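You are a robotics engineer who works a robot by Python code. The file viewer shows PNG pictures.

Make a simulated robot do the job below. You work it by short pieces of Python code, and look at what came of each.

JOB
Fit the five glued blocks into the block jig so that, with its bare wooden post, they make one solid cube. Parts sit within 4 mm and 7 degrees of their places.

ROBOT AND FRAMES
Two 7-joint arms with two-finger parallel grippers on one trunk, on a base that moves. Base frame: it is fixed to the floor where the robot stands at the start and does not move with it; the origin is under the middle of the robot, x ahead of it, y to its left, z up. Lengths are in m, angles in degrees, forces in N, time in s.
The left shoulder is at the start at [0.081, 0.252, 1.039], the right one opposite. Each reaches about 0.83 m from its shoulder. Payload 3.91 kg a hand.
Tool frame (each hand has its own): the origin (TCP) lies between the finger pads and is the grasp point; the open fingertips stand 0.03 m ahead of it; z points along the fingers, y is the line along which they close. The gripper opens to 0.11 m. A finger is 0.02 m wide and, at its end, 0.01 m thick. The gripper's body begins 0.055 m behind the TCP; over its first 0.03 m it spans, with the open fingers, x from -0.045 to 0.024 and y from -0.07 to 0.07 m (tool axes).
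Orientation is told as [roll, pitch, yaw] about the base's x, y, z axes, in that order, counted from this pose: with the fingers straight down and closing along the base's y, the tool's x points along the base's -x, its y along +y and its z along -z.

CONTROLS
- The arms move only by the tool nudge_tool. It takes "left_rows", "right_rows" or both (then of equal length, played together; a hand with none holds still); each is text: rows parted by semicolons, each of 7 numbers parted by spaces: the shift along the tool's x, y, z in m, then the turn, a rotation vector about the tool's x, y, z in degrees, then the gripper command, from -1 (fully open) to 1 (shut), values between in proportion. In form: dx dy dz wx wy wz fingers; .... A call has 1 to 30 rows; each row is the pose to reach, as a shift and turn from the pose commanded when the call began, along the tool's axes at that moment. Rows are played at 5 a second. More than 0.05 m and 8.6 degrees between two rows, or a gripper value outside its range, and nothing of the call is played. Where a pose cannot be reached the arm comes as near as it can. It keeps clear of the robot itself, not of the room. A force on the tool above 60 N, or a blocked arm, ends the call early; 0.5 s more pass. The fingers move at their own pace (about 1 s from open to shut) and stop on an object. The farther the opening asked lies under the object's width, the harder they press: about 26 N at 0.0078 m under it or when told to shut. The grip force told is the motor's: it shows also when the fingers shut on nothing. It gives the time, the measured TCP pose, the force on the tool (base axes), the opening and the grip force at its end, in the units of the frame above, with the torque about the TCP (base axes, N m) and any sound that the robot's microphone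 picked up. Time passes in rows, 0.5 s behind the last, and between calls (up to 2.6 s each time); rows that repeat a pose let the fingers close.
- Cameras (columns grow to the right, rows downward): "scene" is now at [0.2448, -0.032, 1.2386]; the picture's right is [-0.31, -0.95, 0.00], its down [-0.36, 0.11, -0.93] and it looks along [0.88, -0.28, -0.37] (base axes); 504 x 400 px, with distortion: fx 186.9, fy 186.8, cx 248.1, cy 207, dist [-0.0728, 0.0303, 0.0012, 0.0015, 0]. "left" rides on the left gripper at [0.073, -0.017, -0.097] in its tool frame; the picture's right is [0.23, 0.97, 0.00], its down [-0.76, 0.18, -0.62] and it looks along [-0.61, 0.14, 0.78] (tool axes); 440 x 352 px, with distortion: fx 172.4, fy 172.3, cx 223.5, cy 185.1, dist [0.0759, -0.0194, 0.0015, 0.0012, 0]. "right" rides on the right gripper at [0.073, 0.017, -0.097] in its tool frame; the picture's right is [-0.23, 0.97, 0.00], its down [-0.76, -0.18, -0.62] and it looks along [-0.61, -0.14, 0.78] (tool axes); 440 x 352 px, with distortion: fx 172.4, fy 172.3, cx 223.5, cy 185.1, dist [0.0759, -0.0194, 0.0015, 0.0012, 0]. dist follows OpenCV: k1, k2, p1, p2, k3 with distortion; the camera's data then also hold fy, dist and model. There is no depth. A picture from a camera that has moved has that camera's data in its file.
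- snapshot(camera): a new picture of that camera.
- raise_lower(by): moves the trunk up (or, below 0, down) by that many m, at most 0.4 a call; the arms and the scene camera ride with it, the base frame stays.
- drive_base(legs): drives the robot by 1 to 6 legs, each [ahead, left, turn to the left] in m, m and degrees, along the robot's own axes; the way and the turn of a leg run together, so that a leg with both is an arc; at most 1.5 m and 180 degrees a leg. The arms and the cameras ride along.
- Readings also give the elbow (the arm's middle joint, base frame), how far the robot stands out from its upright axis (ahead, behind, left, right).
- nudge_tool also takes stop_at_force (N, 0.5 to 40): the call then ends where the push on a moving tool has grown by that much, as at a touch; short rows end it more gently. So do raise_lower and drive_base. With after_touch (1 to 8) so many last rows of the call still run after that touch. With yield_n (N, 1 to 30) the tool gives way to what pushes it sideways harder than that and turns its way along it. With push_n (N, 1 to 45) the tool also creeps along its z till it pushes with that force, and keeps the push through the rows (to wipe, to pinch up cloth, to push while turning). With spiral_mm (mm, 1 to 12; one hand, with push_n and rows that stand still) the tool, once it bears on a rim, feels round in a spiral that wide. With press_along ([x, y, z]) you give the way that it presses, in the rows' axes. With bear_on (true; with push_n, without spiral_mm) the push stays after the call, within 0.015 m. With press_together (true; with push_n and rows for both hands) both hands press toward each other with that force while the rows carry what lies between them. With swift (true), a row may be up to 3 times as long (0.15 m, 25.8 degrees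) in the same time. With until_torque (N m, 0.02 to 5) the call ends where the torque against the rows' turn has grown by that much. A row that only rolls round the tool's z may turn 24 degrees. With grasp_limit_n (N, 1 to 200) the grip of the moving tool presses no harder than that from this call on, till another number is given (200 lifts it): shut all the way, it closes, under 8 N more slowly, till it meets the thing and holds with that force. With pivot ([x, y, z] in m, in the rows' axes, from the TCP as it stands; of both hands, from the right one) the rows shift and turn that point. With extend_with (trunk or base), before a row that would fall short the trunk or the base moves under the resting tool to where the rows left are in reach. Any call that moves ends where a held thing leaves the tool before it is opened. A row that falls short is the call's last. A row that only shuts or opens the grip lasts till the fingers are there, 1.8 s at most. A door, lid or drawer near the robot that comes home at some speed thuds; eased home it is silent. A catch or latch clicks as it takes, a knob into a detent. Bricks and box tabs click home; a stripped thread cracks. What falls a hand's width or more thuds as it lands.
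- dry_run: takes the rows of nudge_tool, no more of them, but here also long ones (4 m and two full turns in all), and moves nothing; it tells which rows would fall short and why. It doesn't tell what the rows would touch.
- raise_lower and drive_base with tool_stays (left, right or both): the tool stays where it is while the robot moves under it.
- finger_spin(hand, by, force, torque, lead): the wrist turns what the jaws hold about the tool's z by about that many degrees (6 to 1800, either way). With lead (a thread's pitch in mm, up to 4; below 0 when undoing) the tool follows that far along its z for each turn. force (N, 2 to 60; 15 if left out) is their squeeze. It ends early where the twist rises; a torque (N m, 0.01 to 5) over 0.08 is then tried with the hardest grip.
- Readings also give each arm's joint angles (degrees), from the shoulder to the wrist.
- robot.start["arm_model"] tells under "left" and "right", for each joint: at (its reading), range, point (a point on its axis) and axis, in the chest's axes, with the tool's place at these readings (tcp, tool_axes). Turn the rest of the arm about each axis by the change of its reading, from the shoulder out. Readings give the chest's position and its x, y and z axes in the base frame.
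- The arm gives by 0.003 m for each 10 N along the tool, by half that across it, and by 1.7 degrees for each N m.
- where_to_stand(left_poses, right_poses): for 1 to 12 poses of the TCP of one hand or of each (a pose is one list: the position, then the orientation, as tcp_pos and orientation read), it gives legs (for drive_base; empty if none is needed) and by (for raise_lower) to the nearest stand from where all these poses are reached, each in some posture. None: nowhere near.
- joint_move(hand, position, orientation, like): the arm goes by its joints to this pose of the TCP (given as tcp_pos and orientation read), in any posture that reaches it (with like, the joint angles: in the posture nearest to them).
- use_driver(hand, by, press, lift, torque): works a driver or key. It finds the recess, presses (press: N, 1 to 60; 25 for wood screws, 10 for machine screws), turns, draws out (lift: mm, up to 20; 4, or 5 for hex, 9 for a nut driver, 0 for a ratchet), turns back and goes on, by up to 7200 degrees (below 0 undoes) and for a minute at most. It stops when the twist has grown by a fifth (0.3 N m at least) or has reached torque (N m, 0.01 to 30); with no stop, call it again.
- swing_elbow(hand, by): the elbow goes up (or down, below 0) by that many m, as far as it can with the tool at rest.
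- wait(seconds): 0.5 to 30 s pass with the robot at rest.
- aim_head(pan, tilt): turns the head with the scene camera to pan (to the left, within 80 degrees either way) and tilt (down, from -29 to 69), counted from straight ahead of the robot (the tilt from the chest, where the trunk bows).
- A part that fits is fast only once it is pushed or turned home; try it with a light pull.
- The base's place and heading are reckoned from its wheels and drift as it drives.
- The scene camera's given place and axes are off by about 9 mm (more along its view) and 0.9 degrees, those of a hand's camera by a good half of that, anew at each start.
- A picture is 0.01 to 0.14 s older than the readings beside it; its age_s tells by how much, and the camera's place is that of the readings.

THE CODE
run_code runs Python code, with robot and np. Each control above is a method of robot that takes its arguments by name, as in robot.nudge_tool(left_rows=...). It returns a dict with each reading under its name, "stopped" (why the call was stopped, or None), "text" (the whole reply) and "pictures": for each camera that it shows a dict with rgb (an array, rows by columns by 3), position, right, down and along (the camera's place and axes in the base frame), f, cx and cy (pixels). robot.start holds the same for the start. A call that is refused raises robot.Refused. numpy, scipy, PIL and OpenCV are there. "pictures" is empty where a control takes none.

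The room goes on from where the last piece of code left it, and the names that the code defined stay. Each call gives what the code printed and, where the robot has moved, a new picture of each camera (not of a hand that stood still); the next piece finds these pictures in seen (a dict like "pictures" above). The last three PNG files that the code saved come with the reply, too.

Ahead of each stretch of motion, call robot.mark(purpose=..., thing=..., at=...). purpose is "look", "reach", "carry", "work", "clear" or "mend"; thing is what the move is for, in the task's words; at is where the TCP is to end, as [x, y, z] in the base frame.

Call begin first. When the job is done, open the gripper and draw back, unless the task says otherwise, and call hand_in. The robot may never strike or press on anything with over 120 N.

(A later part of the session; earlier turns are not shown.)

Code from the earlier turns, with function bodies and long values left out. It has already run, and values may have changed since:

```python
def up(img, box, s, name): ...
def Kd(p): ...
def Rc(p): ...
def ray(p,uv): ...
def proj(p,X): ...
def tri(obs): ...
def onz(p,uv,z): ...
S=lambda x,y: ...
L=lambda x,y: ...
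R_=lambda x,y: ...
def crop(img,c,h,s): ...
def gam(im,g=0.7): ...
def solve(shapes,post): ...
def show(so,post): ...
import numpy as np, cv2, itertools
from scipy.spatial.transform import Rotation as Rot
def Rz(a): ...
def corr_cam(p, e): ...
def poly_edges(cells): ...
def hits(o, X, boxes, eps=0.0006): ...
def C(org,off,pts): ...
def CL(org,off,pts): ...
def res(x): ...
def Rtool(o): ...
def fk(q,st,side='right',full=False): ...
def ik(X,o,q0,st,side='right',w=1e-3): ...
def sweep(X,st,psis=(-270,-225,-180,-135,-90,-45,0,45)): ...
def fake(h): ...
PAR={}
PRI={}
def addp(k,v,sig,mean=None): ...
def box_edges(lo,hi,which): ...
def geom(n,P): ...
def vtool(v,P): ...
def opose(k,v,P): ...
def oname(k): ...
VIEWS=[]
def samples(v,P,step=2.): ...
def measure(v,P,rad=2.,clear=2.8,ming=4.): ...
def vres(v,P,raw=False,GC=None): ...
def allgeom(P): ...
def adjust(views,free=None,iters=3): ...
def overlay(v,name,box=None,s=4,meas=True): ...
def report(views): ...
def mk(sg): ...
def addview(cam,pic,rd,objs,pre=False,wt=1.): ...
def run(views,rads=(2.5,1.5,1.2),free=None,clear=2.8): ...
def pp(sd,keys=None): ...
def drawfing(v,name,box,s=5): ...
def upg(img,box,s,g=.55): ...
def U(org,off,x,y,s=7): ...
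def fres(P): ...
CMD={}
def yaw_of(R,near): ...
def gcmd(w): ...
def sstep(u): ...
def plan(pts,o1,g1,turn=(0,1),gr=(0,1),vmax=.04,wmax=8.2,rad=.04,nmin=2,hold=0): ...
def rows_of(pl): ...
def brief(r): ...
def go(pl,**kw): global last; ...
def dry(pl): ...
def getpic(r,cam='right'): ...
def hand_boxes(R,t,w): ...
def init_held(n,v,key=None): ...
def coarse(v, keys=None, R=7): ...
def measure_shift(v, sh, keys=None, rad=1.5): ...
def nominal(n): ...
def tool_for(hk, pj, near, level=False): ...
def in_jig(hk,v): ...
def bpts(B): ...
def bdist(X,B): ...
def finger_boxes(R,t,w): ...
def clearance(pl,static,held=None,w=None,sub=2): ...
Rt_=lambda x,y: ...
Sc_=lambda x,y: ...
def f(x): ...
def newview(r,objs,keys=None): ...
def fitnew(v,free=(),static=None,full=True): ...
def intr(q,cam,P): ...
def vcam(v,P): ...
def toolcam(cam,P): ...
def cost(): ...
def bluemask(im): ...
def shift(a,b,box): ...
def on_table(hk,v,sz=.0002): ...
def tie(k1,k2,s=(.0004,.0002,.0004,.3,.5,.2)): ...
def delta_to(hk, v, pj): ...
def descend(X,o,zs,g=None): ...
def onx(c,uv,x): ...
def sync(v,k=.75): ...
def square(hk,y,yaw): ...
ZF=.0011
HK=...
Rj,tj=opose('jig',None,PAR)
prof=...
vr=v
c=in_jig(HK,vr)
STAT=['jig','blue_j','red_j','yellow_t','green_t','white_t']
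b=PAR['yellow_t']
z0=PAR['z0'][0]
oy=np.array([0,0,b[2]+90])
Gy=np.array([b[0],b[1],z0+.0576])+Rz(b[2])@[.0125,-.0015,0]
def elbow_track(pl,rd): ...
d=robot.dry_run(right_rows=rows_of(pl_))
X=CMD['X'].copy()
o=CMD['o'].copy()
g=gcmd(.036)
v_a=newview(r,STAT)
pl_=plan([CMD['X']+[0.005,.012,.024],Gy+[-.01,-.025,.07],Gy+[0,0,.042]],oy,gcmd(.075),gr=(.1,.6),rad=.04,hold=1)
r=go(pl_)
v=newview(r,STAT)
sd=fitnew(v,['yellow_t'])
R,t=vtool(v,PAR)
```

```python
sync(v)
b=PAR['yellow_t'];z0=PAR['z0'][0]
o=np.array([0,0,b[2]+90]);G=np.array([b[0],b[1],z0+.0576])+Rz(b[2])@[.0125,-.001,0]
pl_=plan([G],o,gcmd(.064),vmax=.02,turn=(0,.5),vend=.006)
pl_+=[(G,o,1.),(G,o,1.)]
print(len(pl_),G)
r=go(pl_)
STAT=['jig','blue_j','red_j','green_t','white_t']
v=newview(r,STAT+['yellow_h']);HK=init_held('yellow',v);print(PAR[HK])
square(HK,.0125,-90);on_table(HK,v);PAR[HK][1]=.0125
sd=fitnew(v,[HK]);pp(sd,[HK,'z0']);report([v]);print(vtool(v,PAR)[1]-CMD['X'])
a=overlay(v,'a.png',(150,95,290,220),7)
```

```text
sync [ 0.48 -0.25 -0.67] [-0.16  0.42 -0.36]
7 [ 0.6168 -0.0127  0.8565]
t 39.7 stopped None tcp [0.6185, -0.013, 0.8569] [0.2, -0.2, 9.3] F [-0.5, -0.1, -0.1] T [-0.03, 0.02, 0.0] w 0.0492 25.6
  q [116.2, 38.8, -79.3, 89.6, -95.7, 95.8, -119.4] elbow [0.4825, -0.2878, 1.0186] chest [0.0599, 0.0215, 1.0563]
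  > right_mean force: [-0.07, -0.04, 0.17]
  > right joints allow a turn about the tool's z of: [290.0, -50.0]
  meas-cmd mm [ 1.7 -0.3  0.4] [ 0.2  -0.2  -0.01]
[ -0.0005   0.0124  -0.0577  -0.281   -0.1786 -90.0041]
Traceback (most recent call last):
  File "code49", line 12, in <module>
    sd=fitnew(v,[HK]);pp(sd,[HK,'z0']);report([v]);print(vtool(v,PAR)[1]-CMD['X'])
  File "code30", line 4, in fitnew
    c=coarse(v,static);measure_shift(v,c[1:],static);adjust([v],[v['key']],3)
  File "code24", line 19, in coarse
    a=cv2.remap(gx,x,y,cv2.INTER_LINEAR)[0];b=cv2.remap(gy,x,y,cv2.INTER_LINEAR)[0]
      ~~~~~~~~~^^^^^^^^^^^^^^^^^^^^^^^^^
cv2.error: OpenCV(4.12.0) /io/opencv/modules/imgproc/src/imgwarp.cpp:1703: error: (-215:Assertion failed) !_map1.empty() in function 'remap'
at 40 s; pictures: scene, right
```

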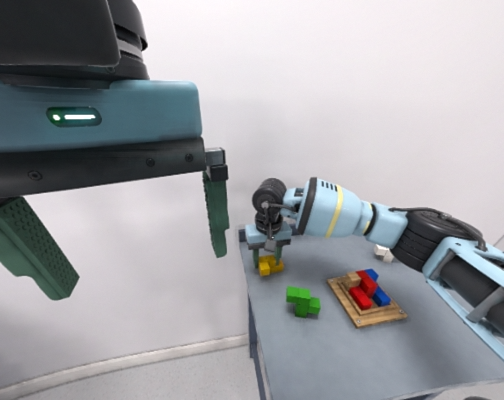

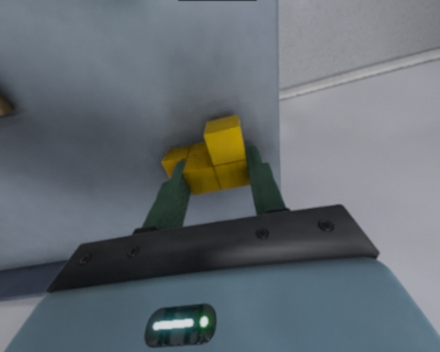

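```python
sd=run([v],(3,2,1.5,1.3),free=[HK,v['key']]);pp(sd,[HK]);report([v])
a=overlay(v,'a.png',(150,95,290,220),7)
# yellow rests on blue: one cube height above the floor
ZY=ZF+.0241-.025
pj=nominal('yellow')+[.005,-.004,.012+ZY,0,0,0]
X,o=tool_for(HK,pj,-81,level=True);print(X,o)
Xs=CMD['X'];Rj,tj=opose('jig',None,PAR)
pl_=plan([Xs+[0,-.004,.082],X+Rj@[.003,-.003,.036],X],o,1.,turn=(.1,.72),rad=.026,hold=1,wmax=7.5,vmax=.035)
clearance(pl_,STAT,HK,.0492);print(len(pl_));elbow_track(pl_,r)
```

```text
yellow_h [0.00086, 0.01246, -0.05743, -0.15053, -0.08185, -89.84943] +- [0.0001, 0.0001, 0.0001, 0.0911, 0.092, 0.0868]
v23 right 167 mad 0.25 [-0.   -0.   -0.26] [-0.06  0.06  0.  ]
[ 0.5308 -0.2776  0.9045] [  0.     0.   -81.01]
clearance mm (piece|fingers): 80.3g|100.9g 79.9g|104.3g 80.4g|101.8g 81.6g|99.2g 76.8g|94.5g 71.2g|88.8g 68.8g|83.4g 66.4g|78.7g 54.8j|77.2g 40.8j|68.3j 31.3j|58.4j 24.7j|52.7j 22.4j|50.0j 22.4j|49.8j 22.6r|50.1j 21.8r|49.1r 6.0b|28.3b 5.0b|17.5b 4.7b|14.5b 4.7b|14.5b
20
[[0.48, -0.29, 1.02], [0.49, -0.29, 1.04], [0.48, -0.31, 1.05], [0.47, -0.35, 1.05], [0.45, -0.38, 1.05], [0.43, -0.41, 1.05], [0.4, -0.44, 1.05], [0.37, -0.47, 1.05], [0.32, -0.5, 1.05], [0.32, -0.5, 1.05]] [0.32, -0.5, 1.05] [117.  86. -75. 119. -86.  98. -46.] 8.768824895135792e-09
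at 40 s; pictures: a.png
```

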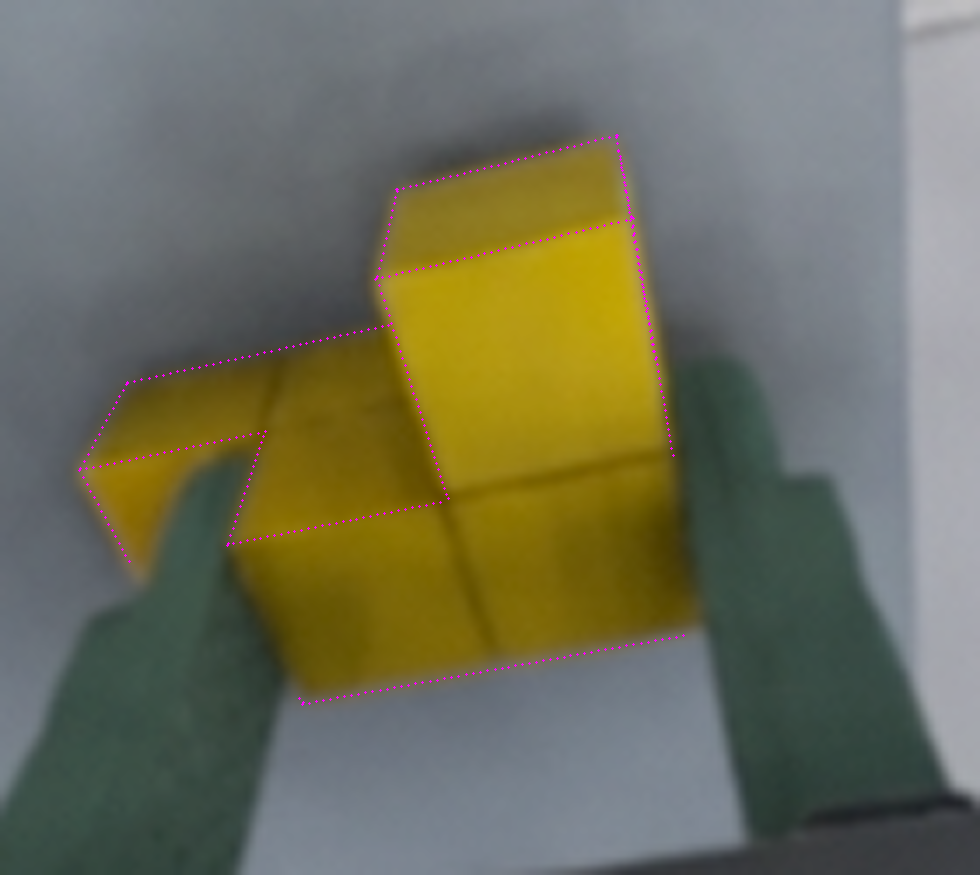

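```python
Xf,of=tool_for(HK,nominal('yellow')+[0,0,ZY,0,0,0],-81,level=True)
robot.mark(purpose="carry",thing="yellow block",at=np.round(Xf,4).tolist())
r=go(pl_)
if not r['stopped']:
    addp('yellow_2_h',PAR[HK],[.003]*3+[2,3,2]);tie(HK,'yellow_2_h');HK='yellow_2_h'
    v=newview(r,STAT+[HK])
    sd=fitnew(v,[HK]);pp(sd,[HK,'blue_j','red_j','postoff']);report([v])
    print('in jig',in_jig(HK,v));R,t=vtool(v,PAR);print(t-CMD['X'],yaw_of(R,CMD['o'][2])-CMD['o'])
    a=overlay(v,'a.png',(125,35,305,215),6);up(gam(v['pic']['rgb'],.8),(125,35,305,215),6,'b.png')
```

```text
t 43.8 stopped None tcp [0.5324, -0.2781, 0.904] [0.3, 0.1, -80.5] F [0.6, -0.7, -0.7] T [-0.02, 0.02, -0.04] w 0.0492 26.3
  q [118.8, 85.8, -76.1, 118.4, -85.9, 98.1, -46.8] elbow [0.3231, -0.5027, 1.0464] chest [0.0606, 0.0213, 1.0543]
  > right joints allow a turn about the tool's z of: [210.0, -120.0]
  meas-cmd mm [ 1.6 -0.5 -0.5] [0.3  0.1  0.51]
postoff [-3e-05, 6e-05] +- [0.0, 0.0]
blue_j [0.02562, 0.02505, 0.00097, -0.23098, -0.01854, 179.83985] +- [0.0001, 0.0001, 0.0001, 0.0647, 0.0834, 0.0732]
red_j [0.00022, 0.0004, 0.00089, -0.03638, -0.03298, 90.48598] +- [0.0001, 0.0001, 0.0002, 0.1379, 0.1295, 0.1586]
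yellow_2_h [0.00083, 0.01249, -0.05733, 0.01523, 0.0924, -89.87916] +- [0.0002, 0.0001, 0.0007, 0.1137, 0.1171, 0.0997]
v24 right 598 mad 0.23 [ 0.41  0.39 -0.61] [-0.13  0.08  0.03]
in jig [  0.0298   0.0227   0.0364   0.0023   0.2863 -89.4925]
[ 0.0014  0.0003 -0.0008] [0.1939 0.0133 0.5347]
at 44 s; pictures: scene, right, a.png, b.png
```

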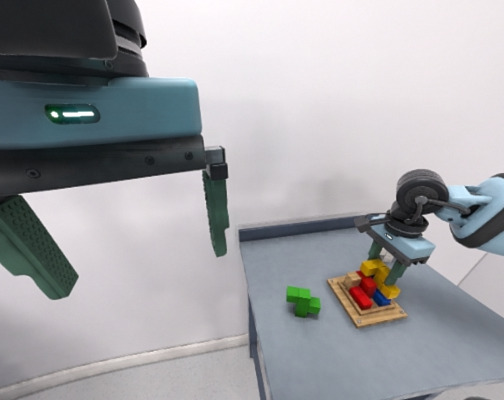

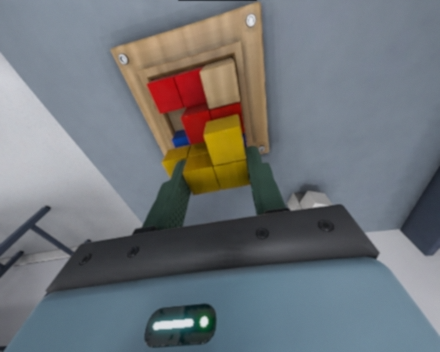

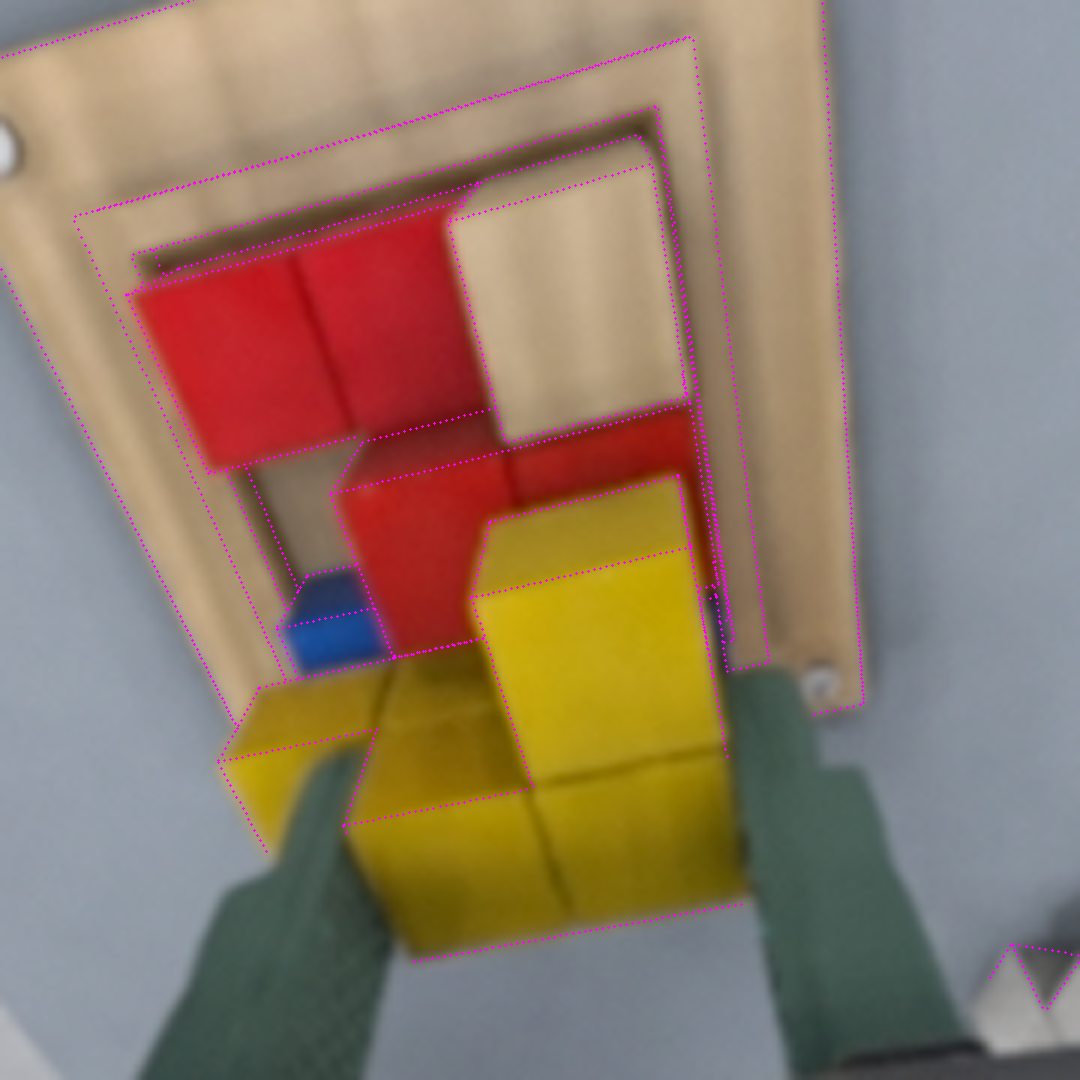

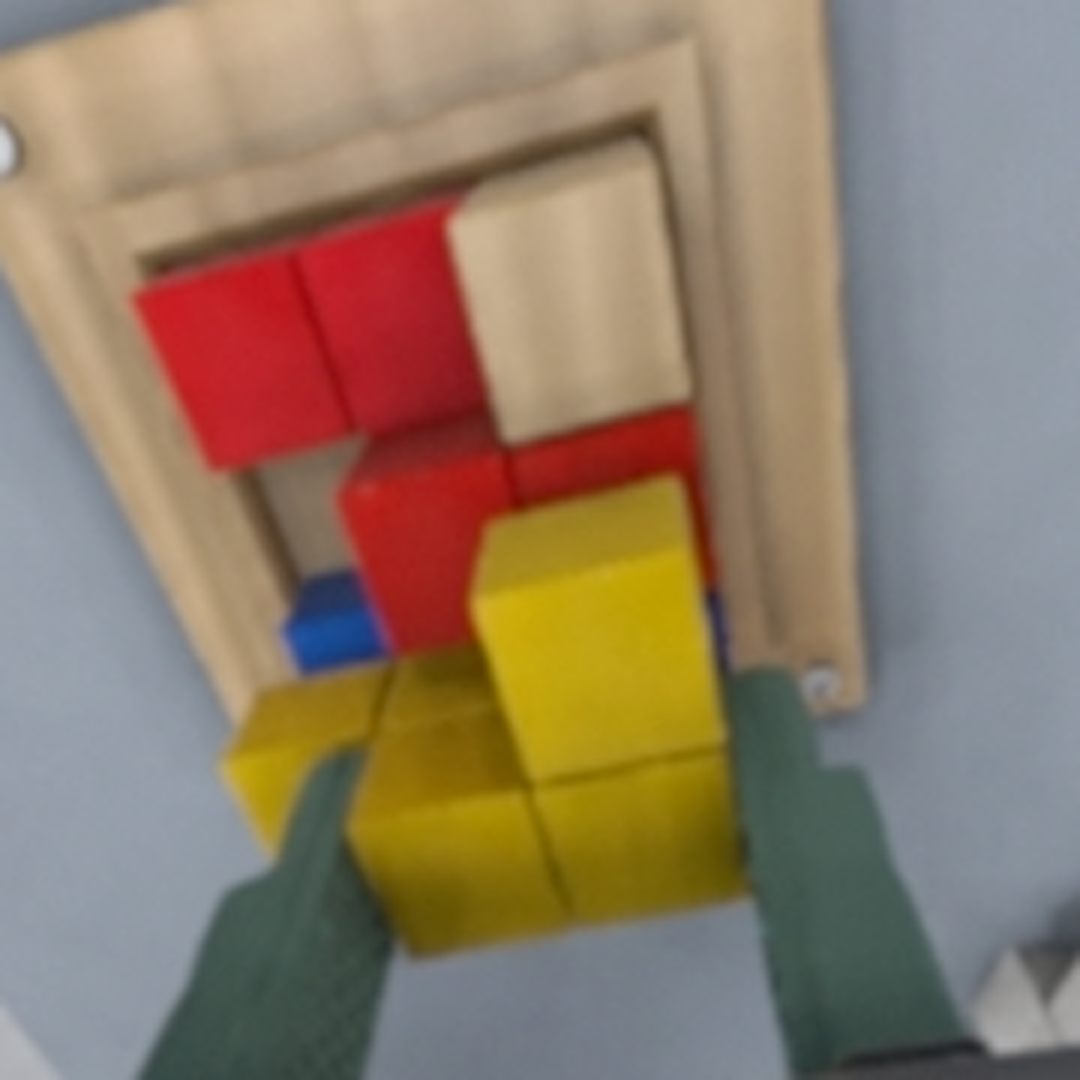

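```python
X,o=delta_to(HK,v,nominal('yellow')+[.0008,.0002,ZY,0,0,.3]);print(X,o,X-CMD['X'])
Rj,tj=opose('jig',None,PAR)
prof=[(.0025,-.0015,.009),(.001,-.0006,.0065),(.0002,0,.004),(0,0,.0018),(0,0,.0003),(0,0,-.0006),(0,0,-.0006)]
pl_=[(X+Rj@np.array(d),o.copy(),1.) for d in prof]
r=go(pl_,stop_at_force=5)
v=newview(r,STAT+[HK])
sd=fitnew(v,[]);print('in jig',in_jig(HK,v));report([v])
a=overlay(v,'a.png',(125,25,305,215),6)
```

```text
[ 0.5327 -0.2732  0.8933] [  0.       0.     -81.2175] [ 0.0019  0.0044 -0.0112]
t 45.4 stopped None tcp [0.5352, -0.2736, 0.8931] [0.3, 0.0, -81.0] F [0.1, -0.7, 3.0] T [-0.03, 0.06, 0.0] w 0.0492 25.8
  q [117.5, 85.2, -76.7, 118.3, -87.0, 96.6, -45.9] elbow [0.3262, -0.4986, 1.0447] chest [0.0604, 0.0215, 1.0543]
  > right joints allow a turn about the tool's z of: [210.0, -120.0]
  meas-cmd mm [ 2.5 -0.4  0.4] [0.3  0.   0.22]
in jig [  0.0264   0.0253   0.0259   0.0547   0.352  -89.8975]
v25 right 614 mad 0.29 [-0.46  0.07  0.35] [-0.12 -0.02  0.01]
at 45 s; pictures: scene, right, a.png
```

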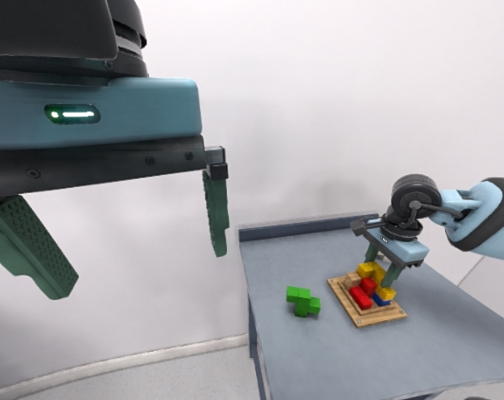

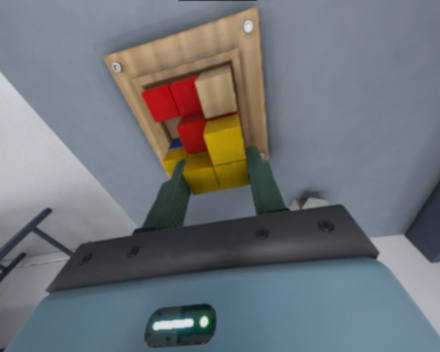

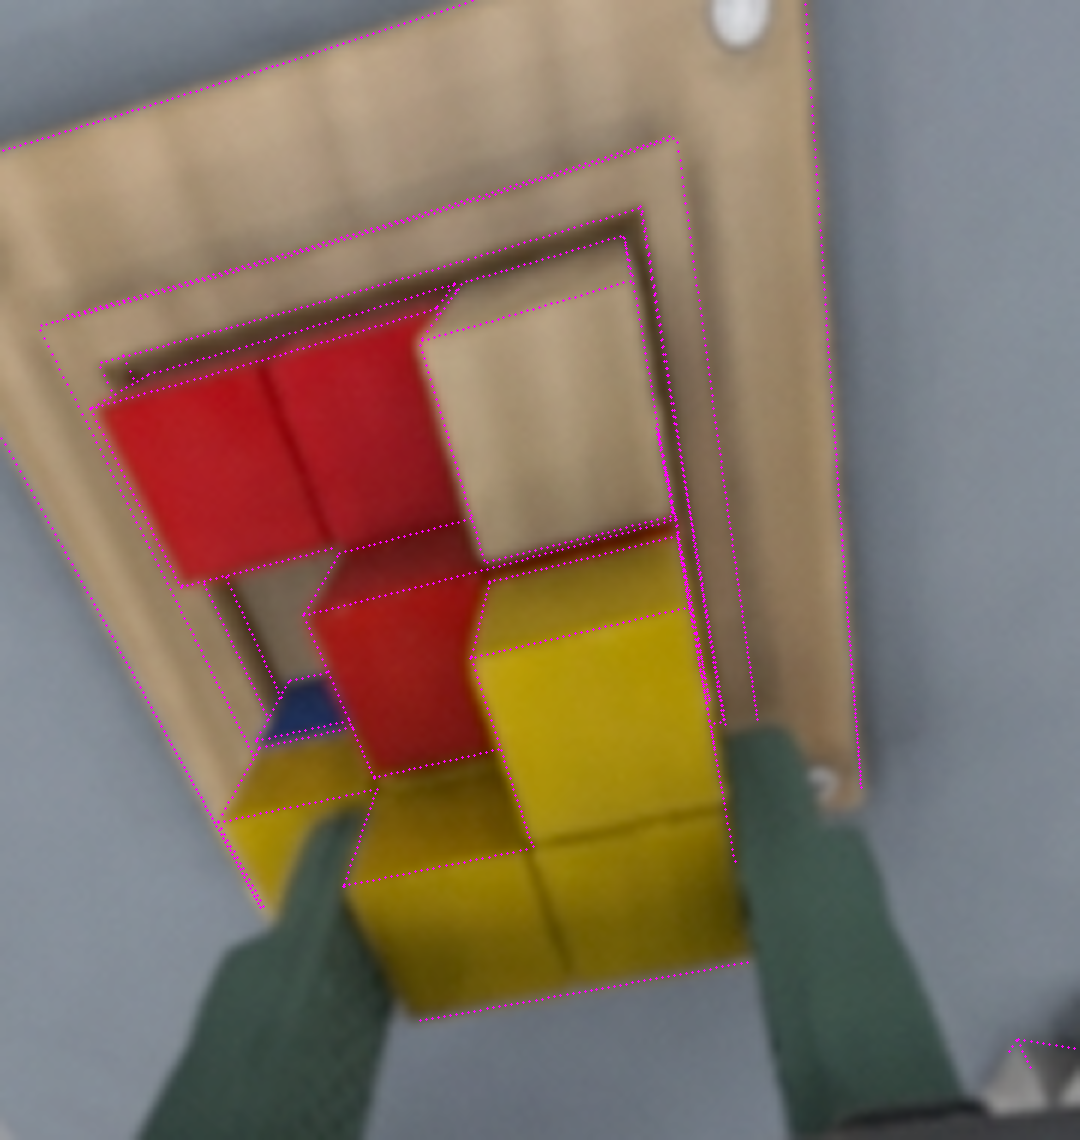

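```python
def rows_of(pl):
    R=Rtool(CMD['o']);rows=[];prev=np.zeros(3)
    for X,o,g in pl:
        d=R.T@(X-CMD['X']);w=np.degrees(Rot.from_matrix(R.T@Rtool(o)).as_rotvec());a=np.linalg.norm(w)
        if a>90:
            w2=w*(a-360)/a
            if np.linalg.norm(w2-prev)<np.linalg.norm(w-prev):w=w2
        prev=w
        rows.append(' '.join('%.5f'%x for x in d)+' '+' '.join('%.3f'%x for x in w)+' %.3f'%g)
    return '; '.join(rows)
c=in_jig(HK,v)
addp('yellow_j',np.r_[c[:2],.0255,0,0,c[5]],[.001,.001,.0005,.3,.3,1.])
STAT=['jig','blue_j','red_j','yellow_j','green_t','white_t']
X=CMD['X'].copy();o=CMD['o'].copy();g=gcmd(.063)
robot.mark(purpose="clear",thing="yellow block",at=np.round(X+[0,0,.042],4).tolist())
r=go([(X,o,g),(X+[0,0,.008],o,g),(X+[0,0,.024],o,g),(X+[0,0,.042],o,g)])
v_a=newview(r,STAT);PRI[v_a['key']]=(np.zeros(6),np.array([.0015]*3+[.004]*3))
fitnew(v_a,['yellow_j'],full=False);print(PAR['yellow_j'])
b=PAR['green_t'];z0=PAR['z0'][0]
og=np.array([0,0,b[2]-90]);Gg=np.array([b[0],b[1],z0+.025+.0576])+Rz(b[2])@[-.0125,.0015,0]
pl_=plan([CMD['X']+[-.006,.03,.014],Gg+[0.003,-.015,.064],Gg+[0,0,.042]],og,gcmd(.075),turn=(.03,.92),gr=(.1,.6),rad=.03,hold=1)
clearance(pl_,STAT);elbow_track(pl_,r);print(len(pl_),robot.dry_run(right_rows=rows_of(pl_))['text'])
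a=overlay(v_a,'a.png',(125,6,305,200),6)
```

```text
t 47.0 stopped None tcp [0.5341, -0.2748, 0.9353] [0.4, 0.0, -81.0] F [0.2, -0.4, 0.4] T [0.0, -0.04, -0.02] w 0.0632 0.0
  q [120.6, 84.0, -72.4, 117.0, -83.5, 103.2, -45.4] elbow [0.3328, -0.4976, 1.0502] chest [0.0606, 0.0214, 1.0543]
  > right joints allow a turn about the tool's z of: [210.0, -120.0]
  meas-cmd mm [ 1.4 -1.6  0.6] [0.4  0.   0.22]
[  0.026    0.0253   0.026    0.0402  -0.0066 -89.7642]
clearance mm (piece|fingers): -|22.2y -|26.6y -|30.5y -|32.4y -|33.0y -|32.9y -|33.7y -|37.4y -|43.7y -|43.6g -|43.3g -|43.1g -|42.3g -|39.7g -|32.4g -|25.6g -|24.2g -|24.2g
[[0.34, -0.49, 1.05], [0.36, -0.48, 1.05], [0.37, -0.47, 1.05], [0.39, -0.45, 1.05], [0.41, -0.44, 1.05], [0.42, -0.42, 1.05], [0.44, -0.39, 1.05], [0.45, -0.37, 1.05], [0.46, -0.37, 1.04]] [0.46, -0.37, 1.04] [121.  53. -74. 122. -84. 103. 102.] 3.092345302007957e-09
18 every row is in reach
at 47 s; pictures: scene, right, a.png
```

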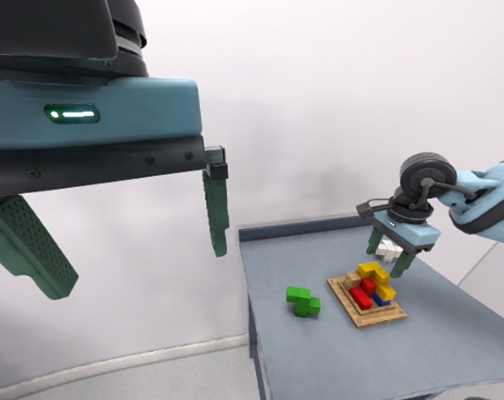

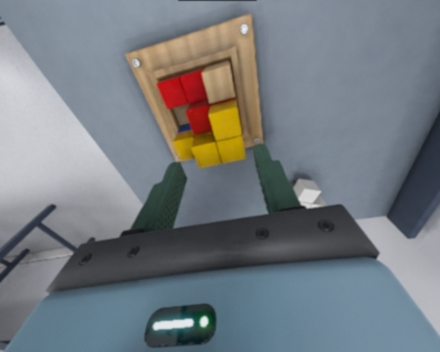

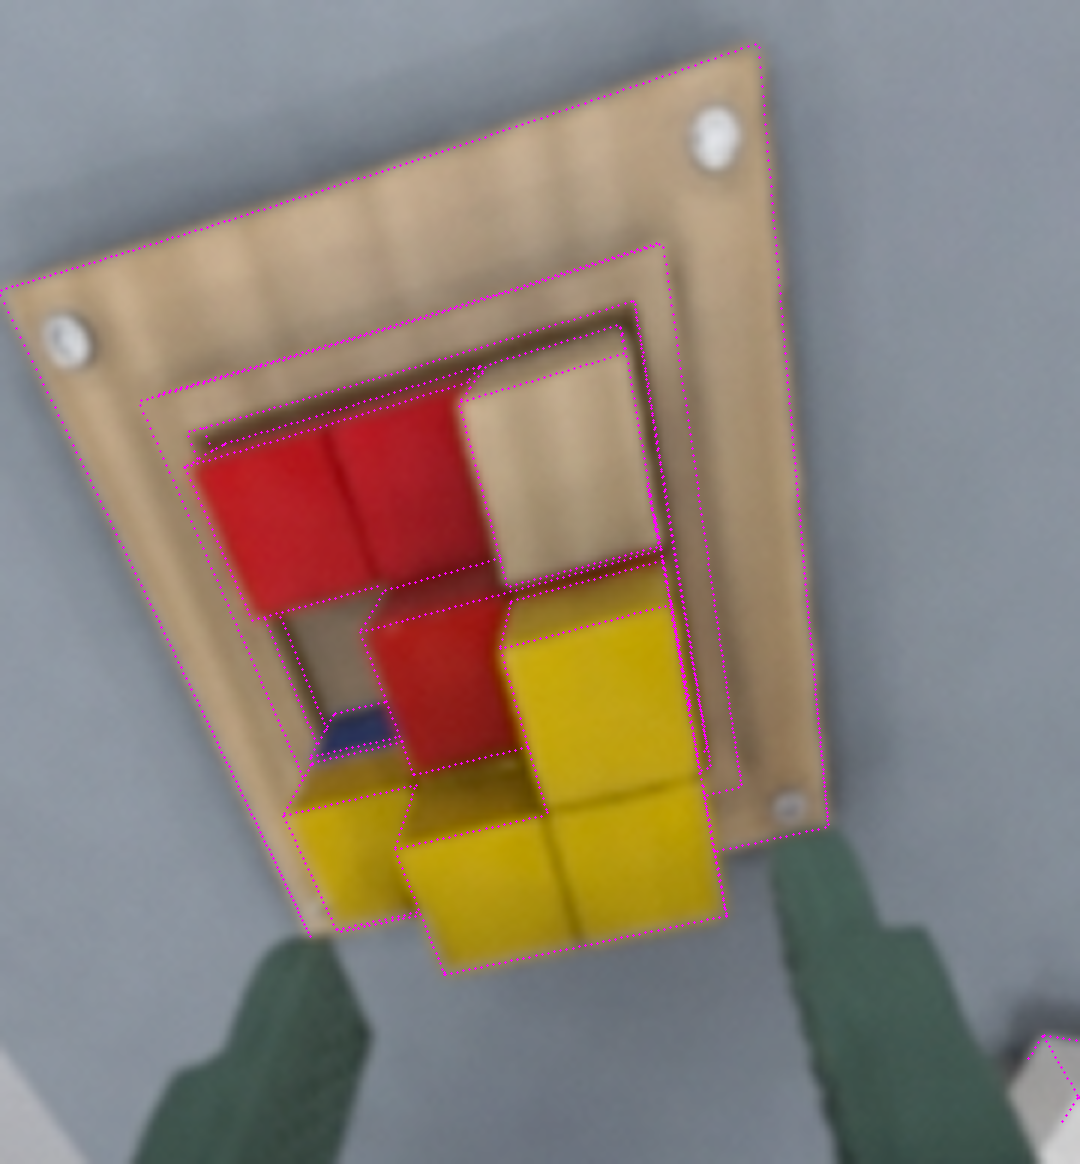

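```python
robot.mark(purpose="reach",thing="green block",at=np.round(Gg,4).tolist())
r=go(pl_)
v=newview(r,STAT)
sd=fitnew(v,['green_t']);pp(sd,['green_t','yellow_j','red_j','blue_j','z0','jig']);report(VIEWS[-2:])
R,t=vtool(v,PAR);print(t-CMD['X'],yaw_of(R,CMD['o'][2])-CMD['o'])
a=overlay(v,'a.png',(150,20,440,230),4)
```

```text
t 50.7 stopped None tcp [0.4914, -0.0708, 0.9235] [-0.1, 0.5, 167.7] F [-0.4, 0.2, 0.2] T [-0.01, -0.02, -0.06] w 0.0752 0.0
  q [125.3, 53.8, -78.6, 121.9, -82.7, 100.3, 101.0] elbow [0.4526, -0.3734, 1.0548] chest [0.0592, 0.0219, 1.0517]
  > right joints allow a turn about the tool's z of: [70.0, -270.0]
  meas-cmd mm [ 0.9 -1.4 -0.1] [-0.1   0.5   0.28]
z0 [0.79897] +- [0.0008]
jig [0.5178, -0.25016, -80.87597] +- [0.0002, 0.0002, 0.0504]
green_t [0.4865, -0.08124, -102.60466] +- [0.0003, 0.0003, 0.0697]
blue_j [0.0257, 0.02512, 0.00104, -0.25048, 0.00206, 179.7928] +- [0.0001, 0.0001, 0.0001, 0.063, 0.0819, 0.0706]
red_j [0.00015, 0.00049, 0.00113, -0.06585, -0.00368, 90.74005] +- [0.0001, 0.0001, 0.0001, 0.1121, 0.1067, 0.1133]
yellow_j [0.02611, 0.0253, 0.02597, 0.03998, -0.00381, -89.7519] +- [0.0002, 0.0002, 0.0003, 0.1923, 0.1667, 0.1195]
v26 right 503 mad 0.20 [ 0.33  1.03 -0.56] [-0.08  0.06  0.01]
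v27 right 443 mad 0.25 [-0.91 -0.34 -0.21] [ 0.02 -0.03 -0.04]
[ 0.0006 -0.0008 -0.0006] [-0.1736  0.5444  0.3013]
at 51 s; pictures: scene, right, a.png
```

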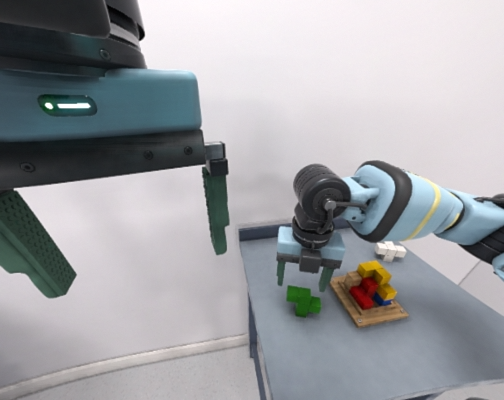

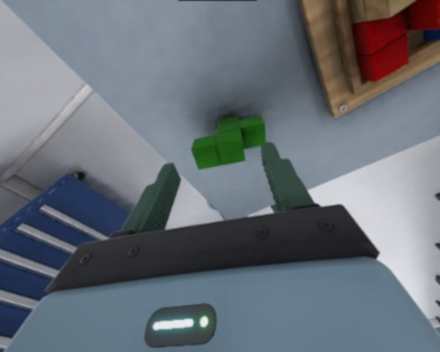

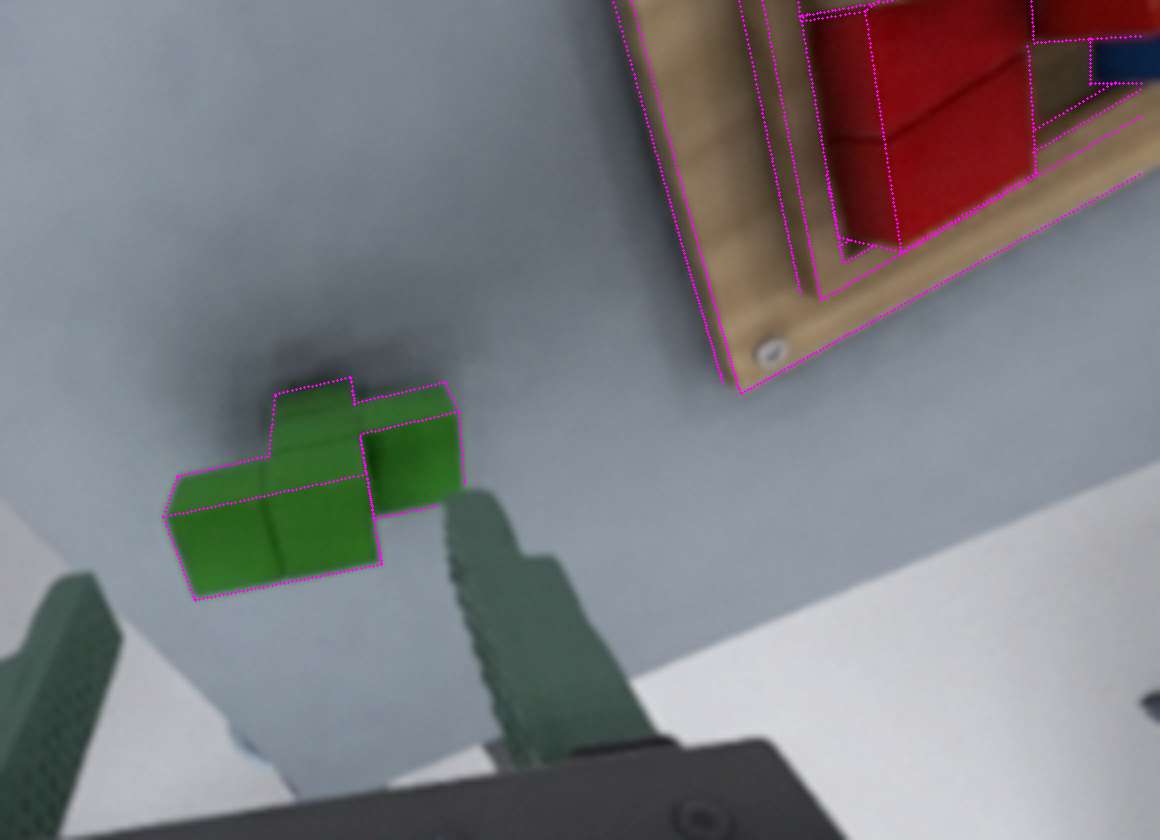

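```python
sync(v,.6)
b=PAR['green_t'];z0=PAR['z0'][0]
o=np.array([0,0,b[2]-90]);G=np.array([b[0],b[1],z0+.025+.0576])+Rz(b[2])@[-.0125,.0015,0]
pl_=plan([G],o,gcmd(.062),vmax=.02,turn=(0,.5),vend=.006)
pl_+=[(G,o,1.),(G,o,1.)]
print(len(pl_),G)
r=go(pl_)
STAT=['jig','blue_j','red_j','yellow_j','white_t']
v=newview(r,STAT+['green_h']);HK=init_held('green',v);print(PAR[HK])
square(HK,.0125,90);on_table(HK,v);PAR[HK][1]=.0125
sd=fitnew(v,[HK]);pp(sd,[HK,'z0']);report([v]);print(vtool(v,PAR)[1]-CMD['X'])
a=overlay(v,'a.png',(150,95,290,220),7)
```

```text
sync [ 0.58 -0.83 -0.57] [-0.17  0.54  0.3 ]
7 [ 0.4907 -0.0694  0.8816]
t 52.9 stopped None tcp [0.4912, -0.0697, 0.8795] [0.1, -0.1, 167.1] F [0.2, 1.2, -1.1] T [-0.02, 0.02, 0.03] w 0.0488 26.2
  q [120.2, 54.3, -81.6, 122.8, -88.2, 96.0, 101.0] elbow [0.4521, -0.3756, 1.0394] chest [0.0589, 0.0213, 1.0559]
  > right_mean force: [-0.09, 0.16, -0.21]
  > right joints allow a turn about the tool's z of: [70.0, -270.0]
  meas-cmd mm [ 0.5 -0.3 -2.1] [ 0.1 -0.1 -0.3]
[ 0.0014  0.0124 -0.0814  0.0359  0.0821 90.1923]
z0 [0.79902] +- [0.0007]
green_h [0.00147, 0.01234, -0.08208, 0.20103, -0.03432, 90.06829] +- [0.0002, 0.0001, 0.0007, 0.0976, 0.1182, 0.1289]
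v28 right 382 mad 0.21 [ 0.29 -0.6   0.5 ] [ 0.11  0.1  -0.04]
[ 0.0002 -0.0006 -0.0007]
at 53 s; pictures: scene, right, a.png
```

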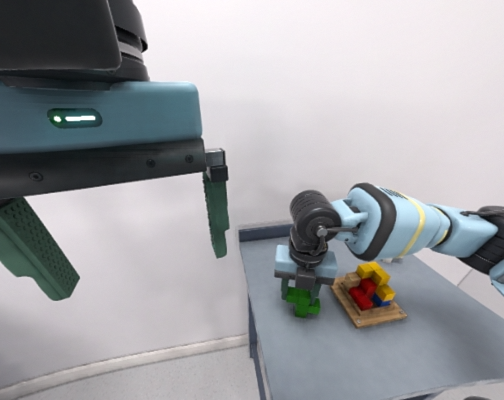

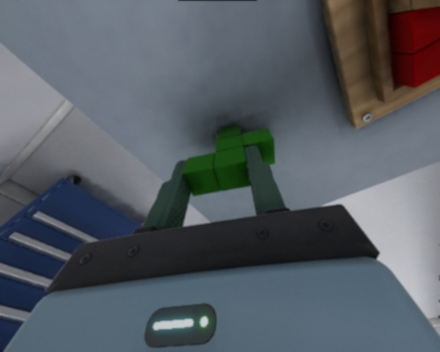

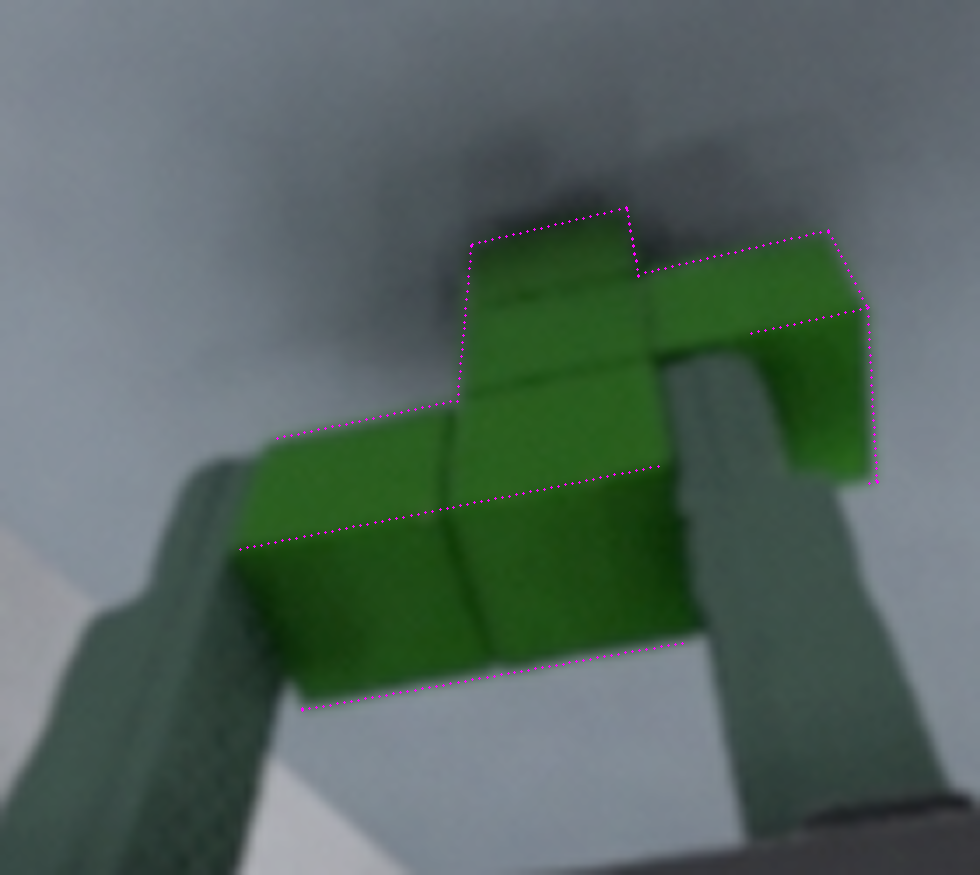

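```python
pj=nominal('green')+[-.002,-.006,.031+ZF,0,0,0]
X,o=tool_for(HK,pj,9,level=True);print(X,o,CMD['o'])
Xs=CMD['X'];Rj,tj=opose('jig',None,PAR)
pl_=plan([Xs+[-.004,-.004,.052],X+Rj@[-.012,-.036,.014],X],o,1.,turn=(.02,.86),rad=.026,hold=0,wmax=8.45,vmax=.035,vend=.01)
clearance(pl_,STAT,HK,.049);print(len(pl_));elbow_track(pl_,r)
print(robot.dry_run(right_rows=rows_of(pl_[:30]))['text'])
print(rows_of(pl_).split('; ')[:3],rows_of(pl_).split('; ')[-6:])
```

```text
[ 0.4873 -0.2654  0.9241] [0.     0.     9.0575] [   0.        0.     -192.6047]
clearance mm (piece|fingers): 70.5j|93.9j 72.2j|97.7j 75.6j|102.9j 79.9j|108.4j 82.0j|110.2j 83.1j|106.3j 77.8j|100.9j 71.7j|95.1j 66.5j|89.6j 62.4j|84.8j 59.0j|80.6j 55.2j|77.0j 52.1j|74.0j 49.5j|71.4j 46.7j|69.2j 41.0r|67.4j 34.3r|66.0j 28.5r|65.1j 23.8r|64.9j 20.9r|65.0j 20.2r|59.8y 20.2r|55.8y 20.4r|53.2y 21.0r|50.5y 21.7r|47.0y 9.4y|30.4y 5.3y|17.5y 4.2y|14.0y
28
[[0.45, -0.37, 1.04], [0.45, -0.37, 1.05], [0.45, -0.38, 1.06], [0.44, -0.39, 1.06], [0.43, -0.41, 1.06], [0.42, -0.42, 1.06], [0.4, -0.44, 1.06], [0.39, -0.45, 1.06], [0.37, -0.47, 1.06], [0.36, -0.48, 1.06], [0.34, -0.49, 1.06], [0.32, -0.5, 1.06], [0.31, -0.51, 1.05], [0.31, -0.51, 1.05]] [0.31, -0.51, 1.05] [ 124.   89.  -77.  127.  -82.  101. -130.] 8.65500880134937e-05
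every row is in reach
['-0.00045 0.00072 -0.00780 0.000 0.000 -2.315 1.000', '-0.00098 0.00154 -0.01678 0.000 0.000 -10.503 1.000', '-0.00150 0.00237 -0.02576 0.000 0.000 -18.692 1.000'] ['0.00095 0.16747 -0.05587 -0.000 -0.000 -182.456 1.000', '0.00176 0.17645 -0.05587 -0.000 -0.000 -190.644 1.000', '0.00459 0.18494 -0.05510 -0.000 -0.000 -198.833 1.000', '0.02309 0.19303 -0.04856 -0.000 -0.000 -201.662 1.000', '0.03594 0.19229 -0.04382 -0.000 -0.000 -201.662 1.000', '0.03949 0.19209 -0.04250 -0.000 -0.000 -201.662 1.000']
at 53 s; pictures: scene
```

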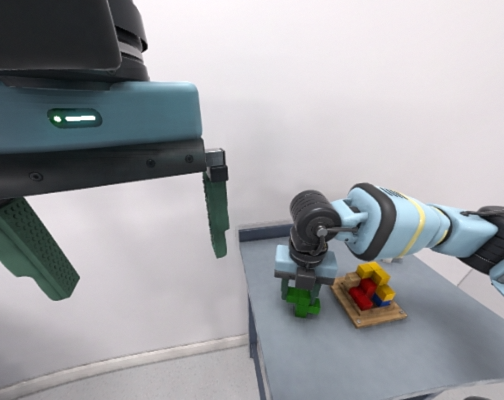

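```python
Xf,of=tool_for(HK,nominal('green')+[0,0,ZF,0,0,0],9,level=True)
robot.mark(purpose="carry",thing="green block",at=np.round(Xf,4).tolist())
r=go(pl_+[pl_[-1]])
if not r['stopped']:
    addp('green_2_h',PAR[HK],[.003]*3+[2,3,2]);tie(HK,'green_2_h');HK='green_2_h'
    v=newview(r,STAT+[HK])
    sd=fitnew(v,[HK]);pp(sd,[HK,'blue_j','red_j','yellow_j']);report([v])
    print('in jig',in_jig(HK,v));R,t=vtool(v,PAR);print(t-CMD['X'],yaw_of(R,CMD['o'][2])-CMD['o'])
    a=overlay(v,'a.png',(150,85,300,220),8);up(gam(v['pic']['rgb'],.8),(150,85,300,220),8,'b.png')
```

```text
t 58.8 stopped None tcp [0.4869, -0.2657, 0.9232] [-0.1, 0.2, 8.9] F [0.2, 0.5, -0.7] T [-0.02, -0.02, 0.03] w 0.0488 26.0
  q [109.4, 88.3, -62.2, 127.2, -81.6, 101.5, -129.5] elbow [0.3105, -0.5069, 1.0492] chest [0.0592, 0.0207, 1.055]
  > right joints allow a turn about the tool's z of: [300.0, -40.0]
  meas-cmd mm [-0.4 -0.3 -0.9] [-0.1   0.2  -0.16]
blue_j [0.02571, 0.02514, 0.00106, -0.22445, -0.00157, 179.78425] +- [0.0001, 0.0001, 0.0001, 0.0625, 0.0819, 0.0701]
red_j [0.00029, 0.00052, 0.00112, -0.12796, -0.06943, 90.64111] +- [0.0001, 0.0001, 0.0001, 0.1067, 0.0988, 0.1044]
yellow_j [0.0264, 0.02511, 0.02563, 0.14733, -0.10752, -89.83714] +- [0.0002, 0.0001, 0.0001, 0.1671, 0.1435, 0.1077]
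green_2_h [0.00134, 0.01238, -0.08212, 0.29749, -0.18392, 90.19592] +- [0.0002, 0.0002, 0.0007, 0.1169, 0.2087, 0.148]
v29 right 314 mad 0.15 [ 0.34  0.33 -0.11] [ 0.09 -0.07  0.03]
in jig [  -0.0022   -0.0316    0.0317    0.4208   -0.1706 -179.8772]
[-0.0004  0.0001 -0.0004] [-0.0138  0.1233 -0.0072]
at 59 s; pictures: scene, right, a.png, b.png
```

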